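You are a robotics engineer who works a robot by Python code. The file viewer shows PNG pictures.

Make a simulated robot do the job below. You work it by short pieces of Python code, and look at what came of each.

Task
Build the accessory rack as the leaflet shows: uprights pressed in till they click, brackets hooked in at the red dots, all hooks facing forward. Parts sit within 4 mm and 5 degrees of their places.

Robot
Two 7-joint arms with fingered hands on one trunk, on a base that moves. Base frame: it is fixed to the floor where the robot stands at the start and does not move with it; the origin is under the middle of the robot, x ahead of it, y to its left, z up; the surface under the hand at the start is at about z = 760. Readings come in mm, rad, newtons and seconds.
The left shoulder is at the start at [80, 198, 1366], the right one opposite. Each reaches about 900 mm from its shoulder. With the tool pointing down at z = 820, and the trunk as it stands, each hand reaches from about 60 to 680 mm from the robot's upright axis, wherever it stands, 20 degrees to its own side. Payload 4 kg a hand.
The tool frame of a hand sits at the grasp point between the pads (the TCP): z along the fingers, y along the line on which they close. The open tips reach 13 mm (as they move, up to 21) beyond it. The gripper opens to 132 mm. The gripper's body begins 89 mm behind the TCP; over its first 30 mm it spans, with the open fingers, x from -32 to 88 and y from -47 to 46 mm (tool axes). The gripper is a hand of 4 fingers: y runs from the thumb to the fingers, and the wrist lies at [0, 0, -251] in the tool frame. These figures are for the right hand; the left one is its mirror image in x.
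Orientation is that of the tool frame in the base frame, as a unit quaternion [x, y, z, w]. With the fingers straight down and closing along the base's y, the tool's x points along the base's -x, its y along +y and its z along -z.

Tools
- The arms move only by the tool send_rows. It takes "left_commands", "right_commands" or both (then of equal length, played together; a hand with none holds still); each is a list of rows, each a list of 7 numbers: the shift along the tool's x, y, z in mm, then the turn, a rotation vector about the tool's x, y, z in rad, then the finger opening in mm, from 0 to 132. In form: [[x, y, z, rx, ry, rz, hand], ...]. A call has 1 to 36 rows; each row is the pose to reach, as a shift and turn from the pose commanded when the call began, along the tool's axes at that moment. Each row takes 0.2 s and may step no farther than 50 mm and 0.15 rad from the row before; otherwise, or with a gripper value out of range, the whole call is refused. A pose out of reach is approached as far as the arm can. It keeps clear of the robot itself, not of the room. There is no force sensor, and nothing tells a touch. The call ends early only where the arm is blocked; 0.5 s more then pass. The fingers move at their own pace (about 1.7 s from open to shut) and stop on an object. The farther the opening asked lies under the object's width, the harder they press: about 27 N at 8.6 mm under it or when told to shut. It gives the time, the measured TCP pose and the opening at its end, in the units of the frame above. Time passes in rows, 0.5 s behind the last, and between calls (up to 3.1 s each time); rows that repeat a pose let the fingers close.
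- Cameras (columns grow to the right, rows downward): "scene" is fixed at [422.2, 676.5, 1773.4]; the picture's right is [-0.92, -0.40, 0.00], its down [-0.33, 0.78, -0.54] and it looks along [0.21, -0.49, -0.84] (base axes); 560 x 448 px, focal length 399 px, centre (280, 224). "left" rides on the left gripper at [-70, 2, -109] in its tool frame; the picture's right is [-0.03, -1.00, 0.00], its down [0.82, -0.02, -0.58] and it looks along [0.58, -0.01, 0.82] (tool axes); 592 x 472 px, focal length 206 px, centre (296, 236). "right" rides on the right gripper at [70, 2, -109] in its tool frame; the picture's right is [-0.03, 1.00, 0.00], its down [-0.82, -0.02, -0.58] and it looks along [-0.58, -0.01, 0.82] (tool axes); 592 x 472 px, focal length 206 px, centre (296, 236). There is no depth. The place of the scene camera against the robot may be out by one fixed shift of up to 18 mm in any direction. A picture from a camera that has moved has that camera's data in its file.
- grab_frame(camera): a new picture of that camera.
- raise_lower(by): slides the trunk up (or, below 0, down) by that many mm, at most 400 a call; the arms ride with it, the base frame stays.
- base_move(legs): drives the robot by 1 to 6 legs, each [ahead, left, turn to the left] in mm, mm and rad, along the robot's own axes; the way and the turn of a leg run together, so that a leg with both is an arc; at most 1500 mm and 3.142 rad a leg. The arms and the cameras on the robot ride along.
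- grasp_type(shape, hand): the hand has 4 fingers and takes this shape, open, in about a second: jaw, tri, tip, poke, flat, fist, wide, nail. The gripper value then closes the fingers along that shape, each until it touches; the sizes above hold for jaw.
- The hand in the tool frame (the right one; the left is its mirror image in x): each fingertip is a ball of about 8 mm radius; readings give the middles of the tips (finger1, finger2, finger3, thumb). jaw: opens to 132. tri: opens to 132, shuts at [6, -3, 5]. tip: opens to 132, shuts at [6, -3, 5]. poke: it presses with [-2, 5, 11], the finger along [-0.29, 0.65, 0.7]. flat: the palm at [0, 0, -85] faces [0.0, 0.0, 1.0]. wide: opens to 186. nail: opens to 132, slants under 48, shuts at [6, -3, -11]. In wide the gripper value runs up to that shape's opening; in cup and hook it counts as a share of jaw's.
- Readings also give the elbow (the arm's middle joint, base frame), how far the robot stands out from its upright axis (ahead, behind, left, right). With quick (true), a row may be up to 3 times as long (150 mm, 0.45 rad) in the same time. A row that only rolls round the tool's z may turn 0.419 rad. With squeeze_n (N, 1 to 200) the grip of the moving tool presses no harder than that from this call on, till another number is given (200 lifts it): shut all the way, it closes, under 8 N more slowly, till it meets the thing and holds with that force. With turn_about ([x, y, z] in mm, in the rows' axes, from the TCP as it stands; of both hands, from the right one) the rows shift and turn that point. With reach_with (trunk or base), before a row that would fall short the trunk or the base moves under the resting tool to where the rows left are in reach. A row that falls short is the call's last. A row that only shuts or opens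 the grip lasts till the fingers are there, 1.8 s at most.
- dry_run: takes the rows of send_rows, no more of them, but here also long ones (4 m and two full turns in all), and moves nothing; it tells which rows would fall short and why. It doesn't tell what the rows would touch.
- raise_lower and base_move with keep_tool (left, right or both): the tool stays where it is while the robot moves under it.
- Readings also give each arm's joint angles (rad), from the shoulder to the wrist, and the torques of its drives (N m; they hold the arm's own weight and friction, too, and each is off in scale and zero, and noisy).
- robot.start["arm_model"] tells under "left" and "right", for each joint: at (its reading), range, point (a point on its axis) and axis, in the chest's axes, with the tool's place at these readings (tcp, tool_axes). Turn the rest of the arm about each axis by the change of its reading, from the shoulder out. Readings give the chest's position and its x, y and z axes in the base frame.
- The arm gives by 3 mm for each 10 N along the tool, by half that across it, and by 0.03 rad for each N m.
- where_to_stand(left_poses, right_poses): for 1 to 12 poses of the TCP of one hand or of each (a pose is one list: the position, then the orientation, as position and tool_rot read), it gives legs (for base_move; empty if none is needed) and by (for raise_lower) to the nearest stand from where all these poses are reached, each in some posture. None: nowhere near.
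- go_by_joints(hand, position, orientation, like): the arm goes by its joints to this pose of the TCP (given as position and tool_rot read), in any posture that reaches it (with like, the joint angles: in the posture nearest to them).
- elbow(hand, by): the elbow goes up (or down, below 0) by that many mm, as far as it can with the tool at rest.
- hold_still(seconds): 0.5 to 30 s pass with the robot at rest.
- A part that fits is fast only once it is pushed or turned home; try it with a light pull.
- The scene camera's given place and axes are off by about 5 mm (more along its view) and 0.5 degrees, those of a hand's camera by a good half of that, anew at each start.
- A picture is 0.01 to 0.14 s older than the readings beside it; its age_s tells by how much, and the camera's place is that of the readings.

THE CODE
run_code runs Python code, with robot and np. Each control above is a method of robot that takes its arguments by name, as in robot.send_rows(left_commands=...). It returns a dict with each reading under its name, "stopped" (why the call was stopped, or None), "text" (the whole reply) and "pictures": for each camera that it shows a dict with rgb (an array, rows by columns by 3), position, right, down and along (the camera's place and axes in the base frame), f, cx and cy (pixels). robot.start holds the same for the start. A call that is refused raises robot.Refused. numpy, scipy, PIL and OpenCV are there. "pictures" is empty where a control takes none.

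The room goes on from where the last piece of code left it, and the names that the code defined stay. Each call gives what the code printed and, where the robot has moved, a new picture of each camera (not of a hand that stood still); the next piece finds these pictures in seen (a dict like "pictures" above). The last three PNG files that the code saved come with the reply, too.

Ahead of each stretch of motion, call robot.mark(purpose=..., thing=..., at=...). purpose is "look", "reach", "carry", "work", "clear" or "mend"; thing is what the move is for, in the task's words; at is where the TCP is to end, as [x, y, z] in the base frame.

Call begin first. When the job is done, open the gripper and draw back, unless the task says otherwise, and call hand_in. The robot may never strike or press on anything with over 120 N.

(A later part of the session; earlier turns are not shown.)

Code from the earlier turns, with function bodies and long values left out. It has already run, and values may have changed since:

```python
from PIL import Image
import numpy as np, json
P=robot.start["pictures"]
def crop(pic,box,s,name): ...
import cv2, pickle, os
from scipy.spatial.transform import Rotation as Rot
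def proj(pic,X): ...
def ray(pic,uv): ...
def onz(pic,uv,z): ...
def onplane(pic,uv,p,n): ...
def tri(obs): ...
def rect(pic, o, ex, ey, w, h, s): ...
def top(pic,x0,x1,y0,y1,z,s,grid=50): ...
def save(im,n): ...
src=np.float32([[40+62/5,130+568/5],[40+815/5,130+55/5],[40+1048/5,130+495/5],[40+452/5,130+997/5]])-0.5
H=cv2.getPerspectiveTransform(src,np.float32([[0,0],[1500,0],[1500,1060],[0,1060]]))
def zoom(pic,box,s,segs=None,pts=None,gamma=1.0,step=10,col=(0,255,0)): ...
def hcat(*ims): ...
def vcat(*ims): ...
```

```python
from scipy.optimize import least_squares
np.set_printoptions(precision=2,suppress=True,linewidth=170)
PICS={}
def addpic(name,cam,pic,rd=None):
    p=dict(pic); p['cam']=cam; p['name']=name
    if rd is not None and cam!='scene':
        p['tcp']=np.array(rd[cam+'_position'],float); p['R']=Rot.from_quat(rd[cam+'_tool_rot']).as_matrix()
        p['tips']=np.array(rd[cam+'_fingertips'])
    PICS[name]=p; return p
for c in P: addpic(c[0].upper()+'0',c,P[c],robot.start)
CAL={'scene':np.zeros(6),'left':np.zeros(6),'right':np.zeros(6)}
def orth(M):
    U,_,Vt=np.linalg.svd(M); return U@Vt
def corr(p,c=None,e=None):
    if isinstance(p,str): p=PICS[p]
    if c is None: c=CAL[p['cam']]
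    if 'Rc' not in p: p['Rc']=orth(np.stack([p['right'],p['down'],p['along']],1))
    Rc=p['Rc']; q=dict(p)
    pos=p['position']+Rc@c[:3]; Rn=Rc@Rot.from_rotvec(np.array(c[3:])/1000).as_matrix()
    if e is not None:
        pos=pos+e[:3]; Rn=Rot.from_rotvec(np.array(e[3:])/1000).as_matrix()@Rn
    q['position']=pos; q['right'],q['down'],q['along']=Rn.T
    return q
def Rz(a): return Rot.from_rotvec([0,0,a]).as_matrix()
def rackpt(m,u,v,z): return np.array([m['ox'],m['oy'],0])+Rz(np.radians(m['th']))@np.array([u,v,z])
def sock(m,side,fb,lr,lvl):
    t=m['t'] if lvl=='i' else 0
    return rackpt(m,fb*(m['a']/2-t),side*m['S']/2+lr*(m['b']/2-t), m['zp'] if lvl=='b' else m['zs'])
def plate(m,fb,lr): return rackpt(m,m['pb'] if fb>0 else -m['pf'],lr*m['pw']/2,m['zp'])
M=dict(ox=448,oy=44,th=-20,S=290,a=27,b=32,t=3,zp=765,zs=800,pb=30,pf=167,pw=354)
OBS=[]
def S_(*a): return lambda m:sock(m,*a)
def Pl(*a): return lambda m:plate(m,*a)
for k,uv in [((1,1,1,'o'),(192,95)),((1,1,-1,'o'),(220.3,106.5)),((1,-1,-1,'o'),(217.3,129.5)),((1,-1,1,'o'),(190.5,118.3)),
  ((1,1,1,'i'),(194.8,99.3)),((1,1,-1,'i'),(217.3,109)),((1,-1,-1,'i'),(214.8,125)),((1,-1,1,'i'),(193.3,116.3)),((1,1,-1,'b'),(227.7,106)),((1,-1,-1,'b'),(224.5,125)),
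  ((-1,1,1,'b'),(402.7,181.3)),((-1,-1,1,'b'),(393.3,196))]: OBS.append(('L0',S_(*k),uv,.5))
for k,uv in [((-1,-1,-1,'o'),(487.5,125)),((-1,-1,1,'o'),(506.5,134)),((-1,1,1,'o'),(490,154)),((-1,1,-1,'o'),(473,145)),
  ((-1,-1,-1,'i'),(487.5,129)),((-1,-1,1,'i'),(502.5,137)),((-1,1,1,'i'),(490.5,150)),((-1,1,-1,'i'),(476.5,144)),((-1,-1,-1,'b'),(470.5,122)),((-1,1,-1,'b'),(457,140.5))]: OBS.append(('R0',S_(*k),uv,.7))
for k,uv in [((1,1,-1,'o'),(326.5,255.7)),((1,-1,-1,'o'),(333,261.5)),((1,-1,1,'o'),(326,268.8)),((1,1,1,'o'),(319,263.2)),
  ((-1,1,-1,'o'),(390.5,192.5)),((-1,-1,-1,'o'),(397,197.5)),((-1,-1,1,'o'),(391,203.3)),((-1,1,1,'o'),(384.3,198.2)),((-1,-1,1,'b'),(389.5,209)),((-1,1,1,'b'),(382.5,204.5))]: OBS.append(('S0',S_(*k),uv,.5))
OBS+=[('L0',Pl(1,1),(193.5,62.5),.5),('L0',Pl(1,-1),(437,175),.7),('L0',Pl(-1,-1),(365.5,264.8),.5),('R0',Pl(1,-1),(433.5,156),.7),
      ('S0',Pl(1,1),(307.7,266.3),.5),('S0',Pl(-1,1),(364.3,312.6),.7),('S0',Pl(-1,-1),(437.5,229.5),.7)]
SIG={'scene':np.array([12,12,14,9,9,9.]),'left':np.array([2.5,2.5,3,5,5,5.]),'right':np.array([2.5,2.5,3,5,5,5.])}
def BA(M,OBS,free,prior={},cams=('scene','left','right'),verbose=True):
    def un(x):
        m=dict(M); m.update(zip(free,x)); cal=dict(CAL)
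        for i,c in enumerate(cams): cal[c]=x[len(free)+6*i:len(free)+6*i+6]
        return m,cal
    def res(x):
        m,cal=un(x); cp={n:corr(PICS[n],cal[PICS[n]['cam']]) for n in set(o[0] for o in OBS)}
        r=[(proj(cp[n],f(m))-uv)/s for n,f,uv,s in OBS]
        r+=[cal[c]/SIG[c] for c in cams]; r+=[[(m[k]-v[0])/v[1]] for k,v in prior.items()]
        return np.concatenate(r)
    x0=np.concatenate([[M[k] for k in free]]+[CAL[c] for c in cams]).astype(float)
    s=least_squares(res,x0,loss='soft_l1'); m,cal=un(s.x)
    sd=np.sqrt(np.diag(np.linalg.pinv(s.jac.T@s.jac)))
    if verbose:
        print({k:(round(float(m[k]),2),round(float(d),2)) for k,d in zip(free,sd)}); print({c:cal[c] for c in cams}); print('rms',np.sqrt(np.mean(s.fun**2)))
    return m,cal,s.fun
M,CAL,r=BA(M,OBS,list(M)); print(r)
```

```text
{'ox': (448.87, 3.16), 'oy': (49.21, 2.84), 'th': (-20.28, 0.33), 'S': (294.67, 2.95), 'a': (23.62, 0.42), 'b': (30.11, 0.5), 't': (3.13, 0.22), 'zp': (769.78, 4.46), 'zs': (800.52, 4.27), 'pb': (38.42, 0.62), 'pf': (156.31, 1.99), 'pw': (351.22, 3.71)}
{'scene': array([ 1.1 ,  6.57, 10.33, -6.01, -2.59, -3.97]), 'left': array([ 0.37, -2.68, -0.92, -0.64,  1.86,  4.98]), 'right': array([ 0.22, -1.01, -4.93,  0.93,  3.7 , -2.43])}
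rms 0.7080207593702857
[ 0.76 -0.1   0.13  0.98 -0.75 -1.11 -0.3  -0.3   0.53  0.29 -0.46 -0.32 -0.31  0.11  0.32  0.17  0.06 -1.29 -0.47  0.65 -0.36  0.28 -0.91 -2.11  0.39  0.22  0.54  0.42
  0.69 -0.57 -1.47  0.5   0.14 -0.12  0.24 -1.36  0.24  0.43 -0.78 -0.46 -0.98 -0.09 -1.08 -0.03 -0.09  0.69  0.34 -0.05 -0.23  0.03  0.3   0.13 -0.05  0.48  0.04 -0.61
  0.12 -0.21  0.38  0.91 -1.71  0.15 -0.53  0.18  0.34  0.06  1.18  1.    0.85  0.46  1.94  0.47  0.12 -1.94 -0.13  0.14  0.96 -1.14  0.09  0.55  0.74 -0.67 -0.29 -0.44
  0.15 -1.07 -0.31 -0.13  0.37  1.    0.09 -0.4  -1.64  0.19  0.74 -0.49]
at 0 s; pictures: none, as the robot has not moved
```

```python
O=np.array([449.,49.,0]); TH=np.radians(-20.3); RK=Rz(TH); U,V,Z=RK.T
def W(u,v=None,z=None):
    p=np.array(u,float) if v is None else np.array([u,v,z],float)
    return O+p@RK.T
def K(X): return (np.asarray(X,float)-O)@RK
def topk(pic,u0,u1,v0,v1,z,s,grid=50,gamma=1):
    im=rect(pic,W(u1,v1,z),-V,-U,v1-v0,u1-u0,s).copy()
    if gamma!=1: im=(255*(im/255.)**gamma).astype(np.uint8)
    for x in range(int(np.ceil(u0/grid)*grid),int(u1)+1,grid):
        r=int((u1-x)*s); cv2.line(im,(0,r),(12,r),(255,255,0),1); cv2.putText(im,str(x),(14,r+4),0,0.4,(255,255,0),1)
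        for y in range(int(np.ceil(v0/grid)*grid),int(v1)+1,grid):
            c=int((v1-y)*s); cv2.circle(im,(c,r),1,(0,255,0),-1)
    for y in range(int(np.ceil(v0/grid)*grid),int(v1)+1,grid):
        c=int((v1-y)*s); cv2.line(im,(c,0),(c,12),(255,255,0),1); cv2.putText(im,str(y),(c-12,24),0,0.4,(255,255,0),1)
    return im
AM=robot.start['arm_model']
def fk(hand,q):
    a=AM[hand]; R=np.eye(3); t=np.zeros(3); pts=[]; axs=[]
    for i in range(7):
        p=np.array(a['point'][i]); ax=np.array(a['axis'][i]); ax=ax/np.linalg.norm(ax)
        pts.append(R@p+t); axs.append(R@ax)
        Ri=Rot.from_rotvec(ax*(q[i]-a['at'][i])).as_matrix()
        t=R@(p-Ri@p)+t; R=R@Ri
    return R@np.array(a['tcp'])+t, R@orth(np.array(a['tool_axes']).T), np.array(pts), np.array(axs)
def ik(hand,p,R,q0,chest,w=0.02):
    cp,cR=chest; pl=cR.T@(p-cp); Rl=cR.T@R
    rg=np.array(AM[hand]['range']); q0=np.clip(q0,rg[:,0]+1e-3,rg[:,1]-1e-3)
    def res(q):
        t,Rr,_,_=fk(hand,q)
        return np.concatenate([(t-pl)/10,Rot.from_matrix(Rr@Rl.T).as_rotvec()*20,w*(q-q0)])
    s=least_squares(res,q0,bounds=(rg[:,0],rg[:,1]))
    return s.x,np.linalg.norm(s.fun[:3])*10,np.linalg.norm(s.fun[3:6])/20
def chest_at(u,v,hd,z): return W(u,v,z),Rz(TH+np.radians(hd))
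def TR(zax,yax):
    z=np.array(zax,float); z/=np.linalg.norm(z); y=np.array(yax,float); y=y-z*(y@z); y/=np.linalg.norm(y)
    return RK@np.stack([np.cross(y,z),y,z],1)
save(topk(corr('S0'),-250,350,150,700,785,2),'a.png')
save(topk(corr('R0'),0,500,-620,-150,790,2),'b.png')
print(K([0,0,0]), K(robot.start['left_position']),K(robot.start['right_position']))
# robot base & table leg on floor
for uv in [(205,420),(378,352),(412,275),(505,400),(480,140),(478,175)]:
    print(uv,K(onz(corr('S0'),uv,0)),K(onz(corr('S0'),uv,250)))
crop(P['scene'],(340,80,560,440),3,'c.png')
```

```text
[-404.11 -201.73    0.  ] [-10.35  33.17 964.1 ] [  99.85 -364.18  963.6 ]
(205, 420) [ 96.62 656.14   0.  ] [ 48.32 645.12 250.  ]
(378, 352) [-240.23  -37.66    0.  ] [-240.72   49.81  250.  ]
(412, 275) [-139.56 -447.05    0.  ] [-154.34 -301.48  250.  ]
(505, 400) [-729.06 -241.21    0.  ] [-660.15 -124.85  250.  ]
(480, 140) [   68.23 -1474.39     0.  ] [   23.96 -1182.98   250.  ]
(478, 175) [  -58.3  -1223.98     0.  ] [ -84.61 -968.11  250.  ]
at 0 s; pictures: a.png, b.png, c.png
```

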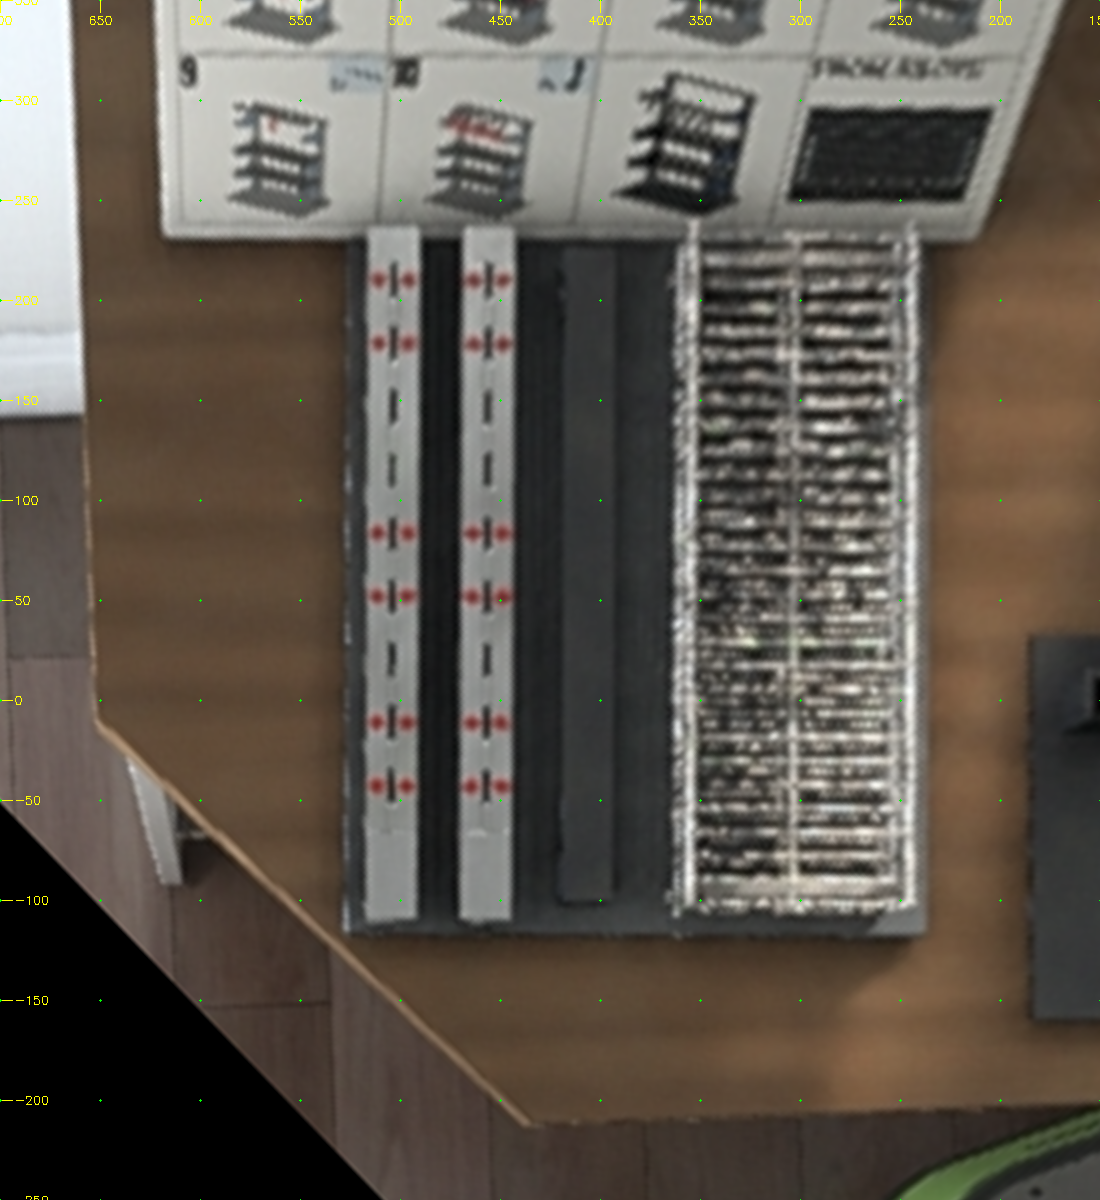

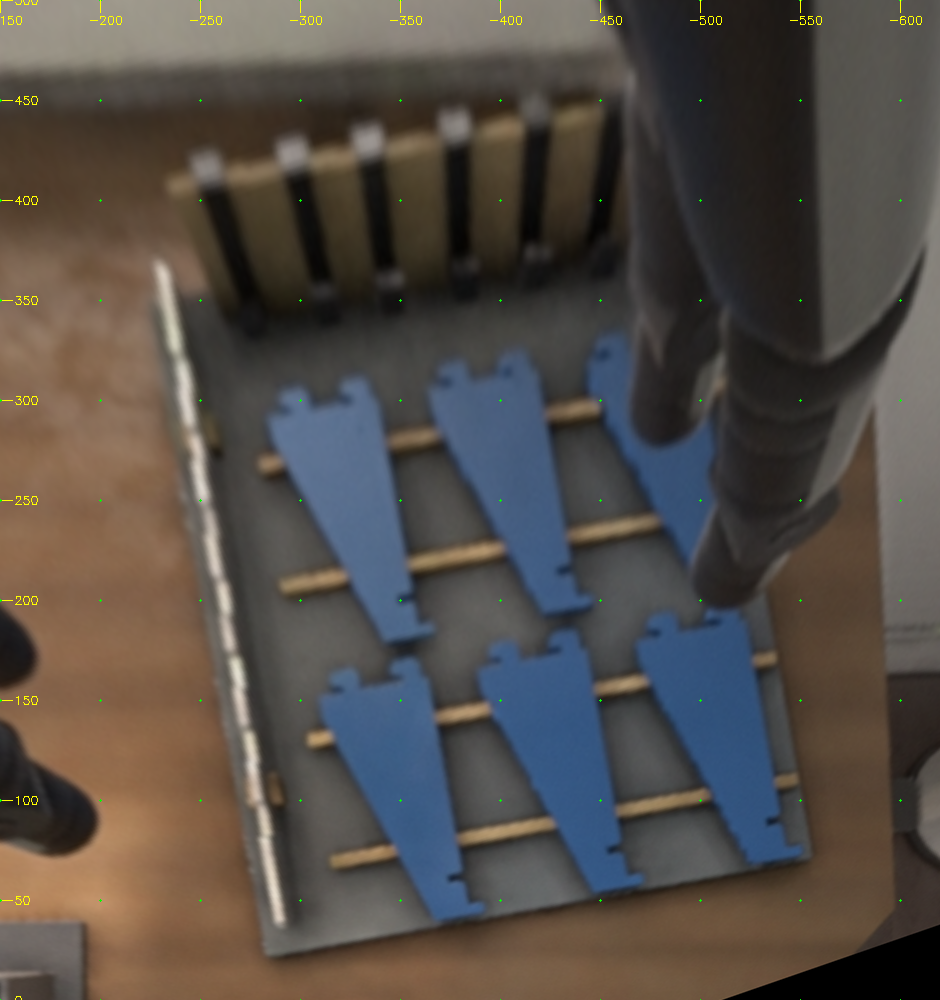

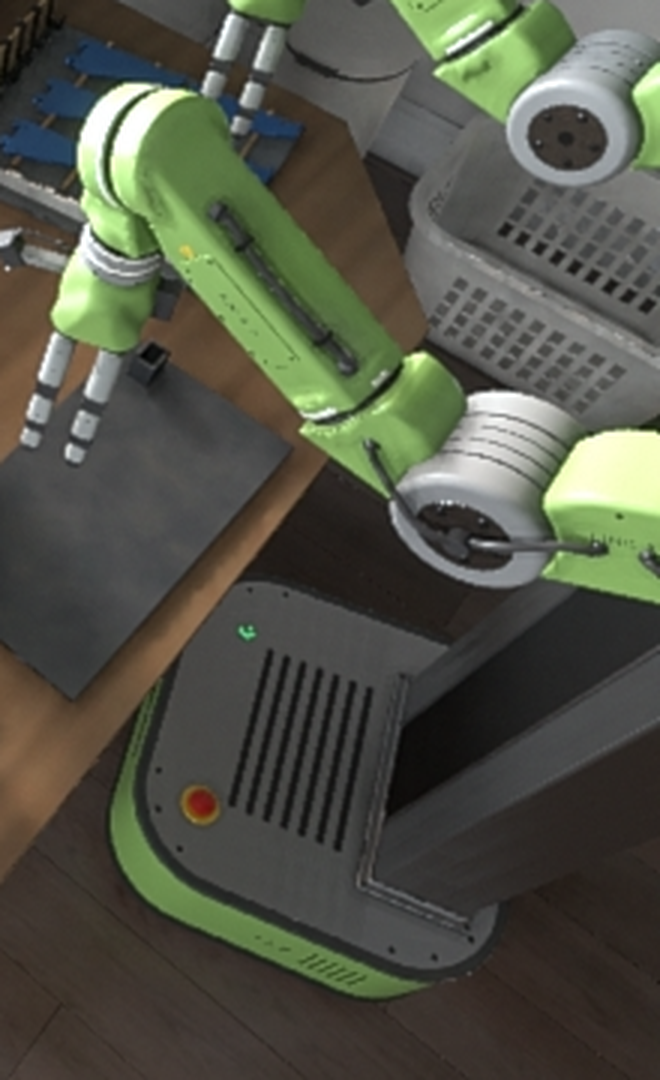

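```python
qL=np.array(robot.start['left_joint angles']); qR=np.array(robot.start['right_joint angles'])
Rdown=TR([0,0,-1],[0,1,0]); Rfwd=TR([1,0,0],[0,1,0])
def slerp(Ra,Rb,t): return Ra@Rot.from_rotvec(Rot.from_matrix(Ra.T@Rb).as_rotvec()*t).as_matrix()
def follow(hand,poses,q,ch,n=6,show=True):
    out=[]
    for k,(p,R) in enumerate(poses):
        if k>0:
            for t in np.linspace(0,1,n+1)[1:-1]:
                q,e,er=ik(hand,poses[k-1][0]*(1-t)+p*t,slerp(poses[k-1][1],R,t),q,ch)
        q,e,er=ik(hand,p,R,q,ch); q,e,er=ik(hand,p,R,q,ch)
        _,_,pts,_=fk(hand,q); el=K(ch[0]+ch[1]@pts[3])
        if show: print('  ',K(p).round(),q.round(2),'err %.1f %.3f'%(e,er),'elbow',el.round())
        out.append(q)
    return out
for st in [(-480,-30,0,1366),(-500,-10,0,1280),(-520,0,0,1250)]:
    print(st); ch=chest_at(*st)
    p0=ch[0]+ch[1]@np.array(AM['left']['tcp'])
    follow('left',[(p0,Rdown),(W(-5,457,900),Rdown),(W(-5,457,785),Rdown),(W(-5,457,900),Rdown),(W(-20,147,960),Rfwd),(W(0,-147,920),Rfwd),(W(0,-147,870),Rfwd),(W(-80,-147,900),Rfwd),(W(-60,300,950),Rdown),(W(-5,504,785),Rdown),(W(0,147,920),Rfwd),(W(0,147,870),Rfwd),(W(-80,147,900),Rfwd),(W(60,407,785),Rdown),(W(0,0,1150),TR([0,0,-1],[-1,0,0]))],qL,ch)
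```

```text
(-480, -30, 0, 1366)
   [-32.  55. 966.] [-0.3  -0.25  1.    1.3   1.86  2.85 -2.56] err 0.0 0.000 elbow [-306.  139. 1106.]
   [ -5. 457. 900.] [ 0.63  0.2   0.67  0.92  2.34  2.24 -3.  ] err 0.0 0.000 elbow [-252.  277. 1121.]
   [ -5. 457. 785.] [ 0.63  0.34  0.34  0.79  2.59  1.78 -2.75] err 0.0 0.000 elbow [-248.  280. 1101.]
   [ -5. 457. 900.] [ 0.63  0.2   0.68  0.91  2.34  2.23 -3.  ] err 0.0 0.000 elbow [-252.  277. 1122.]
   [-20. 147. 960.] [ 0.01 -0.49 -0.21  2.05  2.86 -0.25 -1.18] err 6.6 0.064 elbow [-560.  167. 1066.]
   [   0. -147.  920.] [-1.13  0.2  -0.24  1.35  1.07  1.35 -0.1 ] err 0.0 0.000 elbow [-374.  111. 1033.]
   [   0. -147.  870.] [-1.13  0.32 -0.29  1.08  0.96  1.39  0.12] err 0.0 0.000 elbow [-362.   84. 1040.]
   [ -80. -147.  900.] [-1.35  0.15 -0.26  1.36  1.02  1.63 -0.16] err 0.0 0.000 elbow [-392.  125. 1030.]
   [-60. 300. 950.] [ 0.37 -0.42  1.18  1.22  2.08  2.6  -3.  ] err 0.0 0.000 elbow [-335.  194. 1115.]
   [ -5. 504. 785.] [ 0.7   0.51  0.28  0.59  2.64  1.66 -2.77] err 0.0 0.000 elbow [-229.  315. 1127.]
   [ -0. 147. 920.] [ 0.03 -0.39 -0.21  1.87  2.86 -0.34 -1.14] err 7.5 0.077 elbow [-531.  164. 1052.]
   [ -0. 147. 870.] [ 0.08 -0.32 -0.21  1.66  2.86 -0.51 -1.07] err 9.6 0.099 elbow [-510.  160. 1044.]
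   [-80. 147. 900.] [ 0.12 -0.57 -0.21  1.86  2.86 -0.59 -1.04] err 9.9 0.081 elbow [-582.  146. 1079.]
   [ 60. 407. 785.] [ 0.48  0.49  0.6   0.13  0.42 -1.45  1.51] err 0.0 0.000 elbow [-184.  281. 1173.]
   [   0.    0. 1150.] [ 0.01 -1.15  1.66  1.45  0.94 -1.52  3.  ] err 90.8 1.014 elbow [-442.  168. 1168.]
(-500, -10, 0, 1280)
   [-52.  75. 880.] [-0.3  -0.25  1.    1.3   1.86  2.85 -2.56] err 0.0 0.000 elbow [-326.  159. 1020.]
   [ -5. 457. 900.] [ 0.57  0.12  1.19  0.52  2.28  2.33 -3.  ] err 0.0 0.000 elbow [-260.  292. 1106.]
   [ -5. 457. 785.] [ 0.57  0.16  0.87  0.58  2.49  1.97 -2.79] err 0.0 0.000 elbow [-262.  291. 1059.]
   [ -5. 457. 900.] [ 0.57  0.12  1.2   0.51  2.29  2.32 -3.  ] err 0.0 0.000 elbow [-260.  292. 1107.]
   [-20. 147. 960.] [-0.27 -0.45 -0.23  2.32  1.73  0.32 -0.33] err 0.0 0.000 elbow [-567.  228.  976.]
   [   0. -147.  920.] [-1.1   0.22 -0.24  1.61  1.22  1.3  -0.39] err 0.0 0.000 elbow [-390.  126.  948.]
   [   0. -147.  870.] [-1.1   0.28 -0.29  1.44  1.13  1.3  -0.2 ] err 0.0 0.000 elbow [-386.  117.  950.]
   [ -80. -147.  900.] [-1.31  0.15 -0.26  1.65  1.11  1.56 -0.43] err 0.0 0.000 elbow [-411.  147.  943.]
   [-60. 300. 950.] [ 0.3  -0.51  1.66  0.87  2.    2.69 -3.  ] err 2.8 0.016 elbow [-339.  213. 1098.]
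   [ -5. 504. 785.] [ 0.65  0.33  0.71  0.54  2.51  1.93 -2.85] err 0.0 0.000 elbow [-249.  320. 1068.]
   [ -0. 147. 920.] [-0.24 -0.35 -0.29  2.18  1.37  0.27  0.07] err 0.0 0.000 elbow [-547.  218.  966.]
   [ -0. 147. 870.] [-0.24 -0.32 -0.29  1.99  0.83  0.35  0.59] err 0.0 0.000 elbow [-536.  216.  962.]
   [-80. 147. 900.] [-0.43 -0.55 -0.32  2.22  1.    0.55  0.34] err 0.0 0.000 elbow [-596.  267. 1000.]
   [ 60. 407. 785.] [ 0.43  0.7  -0.19  1.22  0.74 -2.15  1.89] err 0.0 0.000 elbow [-219.  280. 1024.]
   [   0.    0. 1150.] [-0.1   0.25  1.66  0.03  1.06 -1.95  3.  ] err 154.9 1.087 elbow [-235.  170. 1207.]
(-520, 0, 0, 1250)
   [-72.  85. 850.] [-0.3  -0.25  1.    1.3   1.86  2.85 -2.56] err 0.0 0.000 elbow [-346.  169.  990.]
   [ -5. 457. 900.] [ 0.53  0.21  1.21  0.45  2.24  2.38 -3.  ] err 0.0 0.000 elbow [-265.  303. 1096.]
   [ -5. 457. 785.] [ 0.53  0.2   0.91  0.55  2.46  2.04 -2.79] err 0.0 0.000 elbow [-269.  301. 1044.]
   [ -5. 457. 900.] [ 0.53  0.2   1.22  0.44  2.25  2.37 -3.  ] err 0.0 0.000 elbow [-265.  303. 1098.]
   [-20. 147. 960.] [-0.29 -0.37 -0.25  2.38  2.05  0.4  -0.71] err 0.0 0.000 elbow [-565.  235.  935.]
   [   0. -147.  920.] [-1.07  0.28 -0.26  1.66  1.28  1.26 -0.48] err 0.0 0.000 elbow [-400.  122.  922.]
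   [   0. -147.  870.] [-1.07  0.32 -0.31  1.5   1.19  1.26 -0.28] err 0.0 0.000 elbow [-397.  118.  924.]
   [ -80. -147.  900.] [-1.26  0.2  -0.27  1.72  1.16  1.5  -0.51] err 0.0 0.000 elbow [-425.  145.  915.]
   [-60. 300. 950.] [ 0.25 -0.4   1.66  0.82  1.94  2.76 -3.  ] err 9.4 0.048 elbow [-340.  224. 1078.]
   [ -5. 504. 785.] [ 0.61  0.36  0.77  0.5   2.48  1.99 -2.84] err 0.0 0.000 elbow [-256.  328. 1054.]
   [ -0. 147. 920.] [-0.26 -0.32 -0.23  2.21  1.81  0.32 -0.41] err 0.0 0.000 elbow [-548.  227.  929.]
   [ -0. 147. 870.] [-0.26 -0.29 -0.25  2.05  1.24  0.31  0.18] err 0.0 0.000 elbow [-543.  225.  927.]
   [-80. 147. 900.] [-0.43 -0.53 -0.26  2.28  1.26  0.51  0.07] err 0.0 0.000 elbow [-605.  273.  961.]
   [ 60. 407. 785.] [ 0.39  0.81 -0.28  1.25  2.35  2.23 -2.76] err 0.0 0.000 elbow [-222.  290. 1008.]
   [   0.    0. 1150.] [-0.42  0.51  1.66  0.03  1.84  2.86 -0.88] err 25.7 0.149 elbow [-259.  116. 1229.]
at 0 s; pictures: none, as the robot has not moved
```

```python
for st in [(-560,40,0,1290),(-560,100,0,1290),(-540,100,-10,1366),(-560,120,0,1366)]:
    print(st); ch=chest_at(*st)
    p0=ch[0]+ch[1]@np.array(AM['left']['tcp'])
    follow('left',[(p0,ch[1]@np.diag([-1,1,-1])),(W(-5,457,900),Rdown),(W(-5,457,785),Rdown),(W(-5,457,880),Rdown),(W(-20,147,960),Rfwd),(W(0,-147,920),Rfwd),(W(0,-147,870),Rfwd),(W(-80,-147,900),Rfwd),(W(-20,504,880),Rdown),(W(-5,504,785),Rdown),(W(0,147,920),Rfwd),(W(0,147,870),Rfwd),(W(-80,147,900),Rfwd)],qL,ch)
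```

```text
(-560, 40, 0, 1290)
   [-112.  125.  890.] [-0.3  -0.25  1.    1.3   1.86  2.85 -2.56] err 0.0 0.000 elbow [-386.  209. 1030.]
   [ -5. 457. 900.] [ 0.43  0.37  0.68  0.86  2.18  2.47 -2.96] err 0.0 0.000 elbow [-277.  332. 1083.]
   [ -5. 457. 785.] [ 0.43  0.44  0.37  0.84  2.47  2.02 -2.68] err 0.0 0.000 elbow [-284.  329. 1048.]
   [ -5. 457. 880.] [ 0.43  0.37  0.64  0.86  2.24  2.39 -2.9 ] err 0.0 0.000 elbow [-280.  331. 1075.]
   [-20. 147. 960.] [-0.41 -0.2  -0.27  2.16  1.71  0.49 -0.42] err 0.0 0.000 elbow [-553.  269.  960.]
   [   0. -147.  920.] [-1.03  0.5  -0.3   1.28  1.18  1.22 -0.22] err 0.0 0.000 elbow [-405.  111.  985.]
   [   0. -147.  870.] [-1.03  0.59 -0.34  1.02  1.05  1.25  0.01] err 0.0 0.000 elbow [-395.   93.  996.]
   [ -80. -147.  900.] [-1.2   0.39 -0.31  1.37  1.12  1.42 -0.28] err 0.0 0.000 elbow [-440.  131.  971.]
   [-20. 504. 880.] [ 0.52  0.45  0.52  0.91  2.23  2.4  -3.  ] err 0.0 0.000 elbow [-281.  354. 1074.]
   [ -5. 504. 785.] [ 0.51  0.59  0.22  0.79  2.5   1.96 -2.72] err 0.0 0.000 elbow [-272.  355. 1061.]
   [ -0. 147. 920.] [-0.38 -0.15 -0.25  1.97  1.47  0.43 -0.12] err 0.0 0.000 elbow [-535.  259.  955.]
   [ -0. 147. 870.] [-0.38 -0.11 -0.28  1.8   1.07  0.47  0.29] err 0.0 0.000 elbow [-526.  256.  954.]
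   [-80. 147. 900.] [-0.54 -0.33 -0.28  2.06  1.2   0.65  0.07] err 0.0 0.000 elbow [-587.  301.  973.]
(-560, 100, 0, 1290)
   [-112.  185.  890.] [-0.3  -0.25  1.    1.3   1.86  2.85 -2.56] err 0.0 0.000 elbow [-386.  269. 1030.]
   [ -5. 457. 900.] [ 0.32  0.27  0.76  0.93  2.12  2.55 -2.91] err 0.0 0.000 elbow [-286.  363. 1071.]
   [ -5. 457. 785.] [ 0.32  0.33  0.42  0.94  2.43  2.1  -2.61] err 0.0 0.000 elbow [-296.  360. 1034.]
   [ -5. 457. 880.] [ 0.32  0.27  0.7   0.94  2.18  2.46 -2.85] err 0.0 0.000 elbow [-289.  362. 1063.]
   [-20. 147. 960.] [-0.62 -0.29  0.08  1.9   1.55  0.74 -0.4 ] err 0.0 0.000 elbow [-521.  326.  958.]
   [   0. -147.  920.] [-1.09  0.64 -0.13  0.83  1.09  1.3  -0.1 ] err 0.0 0.000 elbow [-384.  109. 1026.]
   [   0. -147.  870.] [-1.09  0.87 -0.21  0.33  0.91  1.36  0.25] err 3.1 0.018 elbow [-362.   67. 1072.]
   [ -80. -147.  900.] [-1.24  0.45  0.02  0.86  1.06  1.49 -0.18] err 0.0 0.000 elbow [-424.  126. 1006.]
   [-20. 504. 880.] [ 0.42  0.26  0.75  0.88  2.21  2.42 -2.92] err 0.0 0.000 elbow [-295.  382. 1070.]
   [ -5. 504. 785.] [ 0.41  0.39  0.43  0.82  2.47  2.02 -2.65] err 0.0 0.000 elbow [-287.  382. 1048.]
   [ -0. 147. 920.] [-0.58 -0.21  0.03  1.75  1.41  0.67 -0.18] err 0.0 0.000 elbow [-507.  314.  954.]
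   [ -0. 147. 870.] [-0.58 -0.14 -0.06  1.61  1.16  0.69  0.1 ] err 0.0 0.000 elbow [-499.  309.  952.]
   [-80. 147. 900.] [-0.79 -0.36 -0.02  1.85  1.24  0.92 -0.12] err 0.0 0.000 elbow [-543.  360.  963.]
(-540, 100, -10, 1366)
   [-84. 106. 966.] [-0.3  -0.25  1.    1.3   1.86  2.85 -2.56] err 0.0 0.000 elbow [-339.  236. 1106.]
   [ -5. 457. 900.] [ 0.57  0.09  0.65  1.11  2.26  2.36 -2.85] err 0.0 0.000 elbow [-285.  341. 1100.]
   [ -5. 457. 785.] [ 0.57  0.21  0.34  1.    2.54  1.88 -2.57] err 0.0 0.000 elbow [-286.  341. 1078.]
   [ -5. 457. 880.] [ 0.57  0.1   0.6   1.1   2.32  2.27 -2.79] err 0.0 0.000 elbow [-287.  340. 1095.]
   [-20. 147. 960.] [-0.53 -0.36 -0.04  1.82  1.18  0.84  0.  ] err 0.0 0.000 elbow [-497.  340. 1040.]
   [   0. -147.  920.] [-1.    0.71 -0.21  0.52  0.94  1.47  0.16] err 0.0 0.000 elbow [-344.   77. 1109.]
   [   0. -147.  870.] [-0.99  0.75 -0.21  0.33  0.91  1.4   0.34] err 13.5 0.079 elbow [-337.   68. 1119.]
   [ -80. -147.  900.] [-1.17  0.58 -0.12  0.55  0.95  1.65  0.07] err 0.0 0.000 elbow [-385.   87. 1092.]
   [-20. 504. 880.] [ 0.67  0.12  0.62  1.05  2.33  2.25 -2.88] err 0.0 0.000 elbow [-288.  358. 1099.]
   [ -5. 504. 785.] [ 0.66  0.3   0.33  0.89  2.56  1.83 -2.63] err 0.0 0.000 elbow [-273.  363. 1090.]
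   [ -0. 147. 920.] [-0.47 -0.16 -0.27  1.74  1.04  0.8   0.2 ] err 0.0 0.000 elbow [-479.  320. 1032.]
   [ -0. 147. 870.] [-0.47 -0.07 -0.31  1.52  0.84  0.88  0.41] err 0.0 0.000 elbow [-461.  306. 1029.]
   [-80. 147. 900.] [-0.77 -0.27 -0.31  1.78  1.    1.16  0.13] err 0.0 0.000 elbow [-490.  367. 1044.]
(-560, 120, 0, 1366)
   [-112.  205.  966.] [-0.3  -0.25  1.    1.3   1.86  2.85 -2.56] err 0.0 0.000 elbow [-386.  289. 1106.]
   [ -5. 457. 900.] [ 0.28  0.28  0.52  1.01  2.31  2.28 -2.68] err 0.0 0.000 elbow [-298.  372. 1113.]
   [ -5. 457. 785.] [ 0.28  0.42  0.21  0.85  2.58  1.79 -2.41] err 0.0 0.000 elbow [-294.  373. 1098.]
   [ -5. 457. 880.] [ 0.28  0.29  0.47  1.    2.37  2.2  -2.63] err 0.0 0.000 elbow [-299.  371. 1109.]
   [-20. 147. 960.] [-0.68 -0.18 -0.02  1.66  1.23  0.8  -0.04] err 0.0 0.000 elbow [-504.  336. 1029.]
   [   0. -147.  920.] [-1.09  0.86 -0.21  0.33  0.95  1.28  0.28] err 16.4 0.093 elbow [-363.   89. 1146.]
   [   0. -147.  870.] [-1.08  0.82 -0.21  0.33  0.96  1.18  0.36] err 31.9 0.173 elbow [-365.  100. 1134.]
   [ -80. -147.  900.] [-1.25  0.81 -0.21  0.33  0.96  1.48  0.24] err 11.7 0.070 elbow [-404.   85. 1132.]
   [-20. 504. 880.] [ 0.38  1.48 -0.45  0.03  2.71  1.49 -2.39] err 32.5 0.199 elbow [-177.  441. 1294.]
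   [ -5. 504. 785.] [ 0.37  1.33 -0.45  0.03  2.83  1.13 -2.25] err 9.8 0.054 elbow [-189.  433. 1246.]
   [ -0. 147. 920.] [-0.68  0.87 -0.45  0.03  0.2   1.78  0.72] err 40.3 0.250 elbow [-305.  174. 1118.]
   [ -0. 147. 870.] [-0.67  0.83 -0.45  0.03  0.21  1.67  0.8 ] err 23.4 0.142 elbow [-310.  183. 1110.]
   [-80. 147. 900.] [-0.88  0.76 -0.45  0.03  0.28  1.99  0.64] err 43.7 0.274 elbow [-354.  163. 1096.]
at 0 s; pictures: none, as the robot has not moved
```

```python
from scipy.interpolate import CubicSpline, PchipInterpolator
RD=dict(robot.start); CMD={}; GR={'left':132,'right':132}; NP={'left':0,'right':0,'scene':0}; LAST={'left':'L0','right':'R0','scene':'S0'}
def pose(h,rd=None):
    rd=rd or RD
    return np.array(rd[h+'_position'],float),Rot.from_quat(rd[h+'_tool_rot']).as_matrix()
def sync(*hs):
    for h in hs or ('left','right'): CMD[h]=pose(h)
sync()
def took(r):
    for k,v in r.items():
        if k!='pictures': RD[k]=v
    for c,p in (r.get('pictures') or {}).items():
        NP[c]+=1; n=c[0].upper()+str(NP[c]); addpic(n,c,p,RD); LAST[c]=n
    if r.get('stopped'): print('STOPPED:',r['stopped'])
    return r
def snap(*cs):
    for c in cs: took(robot.grab_frame(camera=c))
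    return [LAST[c] for c in cs]
def rvk(R,R0): return np.degrees(RK.T@Rot.from_matrix(R@R0.T).as_rotvec())
def st(*hs):
    for h in hs or ('left','right'):
        p,R=pose(h)
        print(h,'at',K(p),'-cmd',RK.T@(p-CMD[h][0]),'rot-cmd',rvk(R,CMD[h][1]),'w',RD[h+'_gripper_width'],'q',np.array(RD[h+'_joint angles']))
def stb():
    x,y,hd=RD['robot x, y, heading']; print('base',K([x,y,0])[:2],'hd %.1f'%np.degrees(hd-TH),'chest z',RD['chest position'][2],'t',RD['time_s'],LAST)
def curve(h,vias,v=40,w=0.125,blend=0.5):
    pts=[CMD[h]]+[(np.array(a[0],float),a[1]) for a in vias]
    c=[max(np.linalg.norm(b[0]-a[0])/v,Rot.from_matrix(a[1].T@b[1]).magnitude()/w,0.05) for a,b in zip(pts,pts[1:])]
    s=np.concatenate([[0],np.cumsum(c)]); n=len(pts)
    def lin(x):
        i=int(np.clip(np.searchsorted(s,x,side='right')-1,0,n-2)); t=np.clip((x-s[i])/c[i],0,1)
        return pts[i][0]*(1-t)+pts[i+1][0]*t, slerp(pts[i][1],pts[i+1][1],t), i
    def f(x):
        for i in range(1,n-1):
            d=min(blend*c[i-1],blend*c[i],2.5)
            if abs(x-s[i])<d:
                a=lin(s[i]-d); b=lin(s[i]+d); t=(x-s[i]+d)/(2*d)
                p=(1-t)**2*a[0]+2*t*(1-t)*pts[i][0]+t*t*b[0]
                return p,slerp(slerp(a[1],pts[i][1],t),slerp(pts[i][1],b[1],t),t),lin(x)[2]
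        return lin(x)
    return f,s[-1]
def ease(n,ramp=2.0):
    k=np.arange(n)+.5; wv=np.minimum(1,np.minimum((k+.5)/(ramp+.5),(n-k)/(ramp+.5))); return np.cumsum(wv)/wv.sum()
def nrows(L,ramp=2.0):
    n=1
    while L*np.diff(np.concatenate([[0],ease(n,ramp)])).max()>1.0+1e-6: n+=1
    return n
def plan(moves,v=40,w=0.125,blend=0.5,n=None):
    cs={h:curve(h,vs,v,w,blend) for h,vs in moves.items()}
    n=n or max(nrows(L) for f,L in cs.values()); out={}
    for h,(f,L) in cs.items():
        gs=[];g=GR[h]
        for a in moves[h]:
            if len(a)>2 and a[2] is not None: g=a[2]
            gs.append(g)
        out[h]=[]
        for e in ease(n):
            p,R,i=f(e*L); out[h].append((p,R,gs[i]))
    return out
def torows(h,seq):
    p0,R0=CMD[h]
    return [[*(R0.T@(p-p0)).round(3).tolist(),*Rot.from_matrix(R0.T@R).as_rotvec().round(5).tolist(),float(g)] for p,R,g in seq]
def play(seqs,**kw):
    n=len(next(iter(seqs.values())))
    for i in range(0,n,36):
        r=took(robot.send_rows(**{h+'_commands':torows(h,s[i:i+36]) for h,s in seqs.items()},**kw))
        for h,s in seqs.items():
            e=s[i:i+36][-1]; CMD[h]=(e[0],e[1]); GR[h]=e[2]
        if r.get('stopped'):
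            print(r['text'][:600]); sync(*seqs); raise RuntimeError('stopped')
    return r
def dry(seqs):
    r=robot.dry_run(**{h+'_commands':torows(h,s[:36]) for h,s in seqs.items()}); print(len(next(iter(seqs.values()))),'rows:',r['text']); return r
def go(h,*vias,v=40,w=0.125,blend=0.5,test=False,n=None,**kw):
    s=plan({h:vias},v,w,blend,n)
    return dry(s) if test else play(s,**kw)
def grip(h,g,**kw): return play({h:[(*CMD[h],g)]},**kw)
def leg(u,v,hd,frm=None):
    x,y,h0=frm if frm is not None else RD['robot x, y, heading']
    d=Rz(-h0)@(W(u,v,0)-[x,y,0]); a=TH+np.radians(hd)-h0
    if abs(a)>1e-4:
        A=np.array([[np.sin(a),np.cos(a)-1],[1-np.cos(a),np.sin(a)]])/a; d=np.linalg.solve(A,d[:2])
    return [float(d[0]),float(d[1]),float(a)]
def drive(*stands,**kw):
    legs=[];frm=None
    for s in stands:
        legs.append(leg(*s,frm=frm)); frm=[*W(s[0],s[1],0)[:2],TH+np.radians(s[2])]
    r=took(robot.base_move(legs=legs,**kw)); sync(); return r
def lift(by,**kw):
    r=took(robot.raise_lower(by=by,**kw)); sync(); return r
def mark(pu,thing,at): robot.mark(purpose=pu,thing=thing,at=[float(round(a,1)) for a in at])
mark('reach','upright',W(-5,457,785))
r=drive((-560,30,0)); print(r['text']); print(r['pictures'].keys()); stb(); st()
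```

```text
time_s: 2.5
left_position: [386.3, 195.4, 962.9]
left_tool_rot: [0.176, 0.984, -0.001, -0.001]
left_gripper_width: 131.8
left_shape: jaw
left_fingertips: [[-17.7, 73.5, 5.0], [18.1, 73.4, 5.6], [17.8, -74.1, 5.3], [-19.0, -74.5, 5.3]]
left_joint angles: [-0.297, -0.25, 1.0, 1.306, 1.857, 2.848, -2.559]
left_joint torques: [0.63, 10.0, 11.39, 6.15, 0.17, -0.23, 0.06]
left_elbow: [158.2, 369.1, 1106.0]
right_position: [210.2, -179.5, 963.7]
right_tool_rot: [0.176, 0.984, 0.0, 0.0]
right_gripper_width: 132.0
right_shape: jaw
right_fingertips: [[18.2, 74.6, 5.3], [-17.9, 74.3, 6.0], [-17.8, -74.7, 5.5], [17.8, -74.3, 5.4]]
right_joint angles: [0.37, -0.384, 1.079, 1.365, 1.847, 2.862, -0.096]
right_joint torques: [-0.19, 8.78, 10.28, 5.33, 0.17, 0.0, 0.05]
right_elbow: [-7.7, 9.3, 1105.3]
trunk travel left (down, up): [-775.0, 65.0]
robot x, y, heading: [-65.6, 270.9, -0.351]
stands out: [545.0, 275.0, 284.0, 410.0]
chest position: [-65.1, 271.2, 1365.8]
chest axes: [[0.9382, -0.346, -0.0008], [0.346, 0.9382, -0.0007], [0.001, 0.0004, 1.0]]
dict_keys([])
base [-559.62   29.58] hd 0.2 chest z 1365.8 t 2.5 {'left': 'L0', 'right': 'R0', 'scene': 'S0'}
left at [-109.6   115.55  962.9 ] -cmd [0. 0. 0.] rot-cmd [0. 0. 0.] w 131.8 q [-0.3  -0.25  1.    1.31  1.86  2.85 -2.56]
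right at [-144.69 -297.16  963.7 ] -cmd [0. 0. 0.] rot-cmd [0. 0. 0.] w 132.0 q [ 0.37 -0.38  1.08  1.36  1.85  2.86 -0.1 ]
at 3 s; pictures: scene, right, left
```

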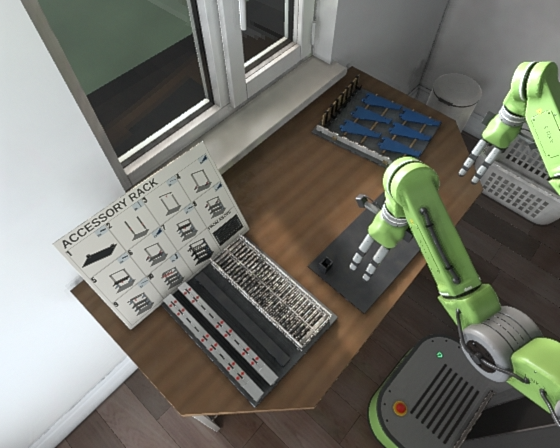

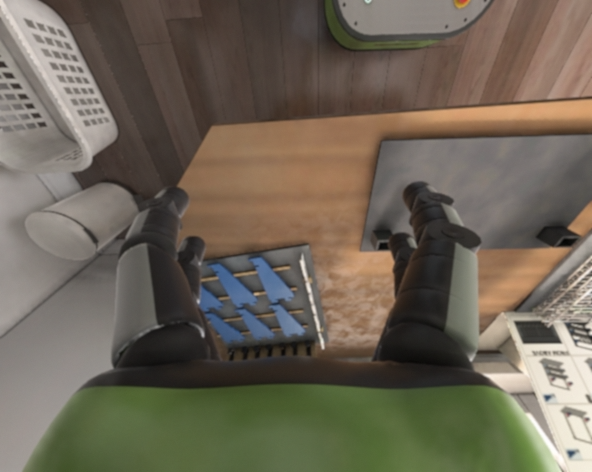

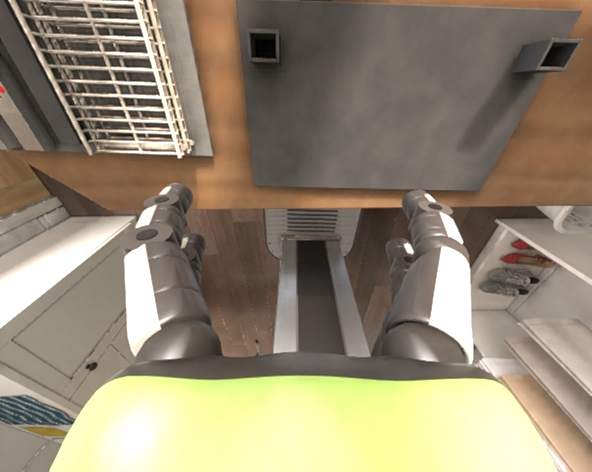

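```python
def takeseen():
    for c,p in seen.items():
        if any(q['cam']==c and q['rgb'].shape==p['rgb'].shape and np.array_equal(q['rgb'],p['rgb']) for q in PICS.values()): continue
        NP[c]+=1; n=c[0].upper()+str(NP[c]); addpic(n,c,p,RD); LAST[c]=n
    return dict(LAST)
print(takeseen())
def socksegs(m,side):
    s=[]
    cs=[(1,1),(1,-1),(-1,-1),(-1,1)]
    for l in 'oib':
        for a,b in zip(cs,cs[1:]+cs[:1]): s.append((sock(m,side,*a,l),sock(m,side,*b,l)))
    return s
def platesegs(m):
    cs=[(1,1),(1,-1),(-1,-1),(-1,1)]
    return [(plate(m,*a),plate(m,*b)) for a,b in zip(cs,cs[1:]+cs[:1])]
def around(n,X,r,s,segs=None,**kw):
    p=corr(n); c=proj(p,X); rx,ry=(r,r) if np.isscalar(r) else r
    return zoom(p,(c[0]-rx,c[1]-ry,c[0]+rx,c[1]+ry),s,segs,**kw)
save(vcat(hcat(around('L1',W(0,147,790),(30,25),10,gamma=.6),around('L1',W(0,-147,790),(42,25),10,gamma=.6)),hcat(around('R1',W(0,147,790),(30,22),10,gamma=.6),around('R1',W(0,-147,790),(30,22),10,gamma=.6))),'a.png')
save(zoom(corr('L1'),(0,0,592,236),3,platesegs(M)+socksegs(M,1)+socksegs(M,-1),step=20),'b.png')
save(zoom(corr('S1'),(305,60,450,180),9,gamma=.7),'c.png')
```

```text
{'left': 'L1', 'right': 'R1', 'scene': 'S1'}
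at 3 s; pictures: a.png, b.png, c.png
```

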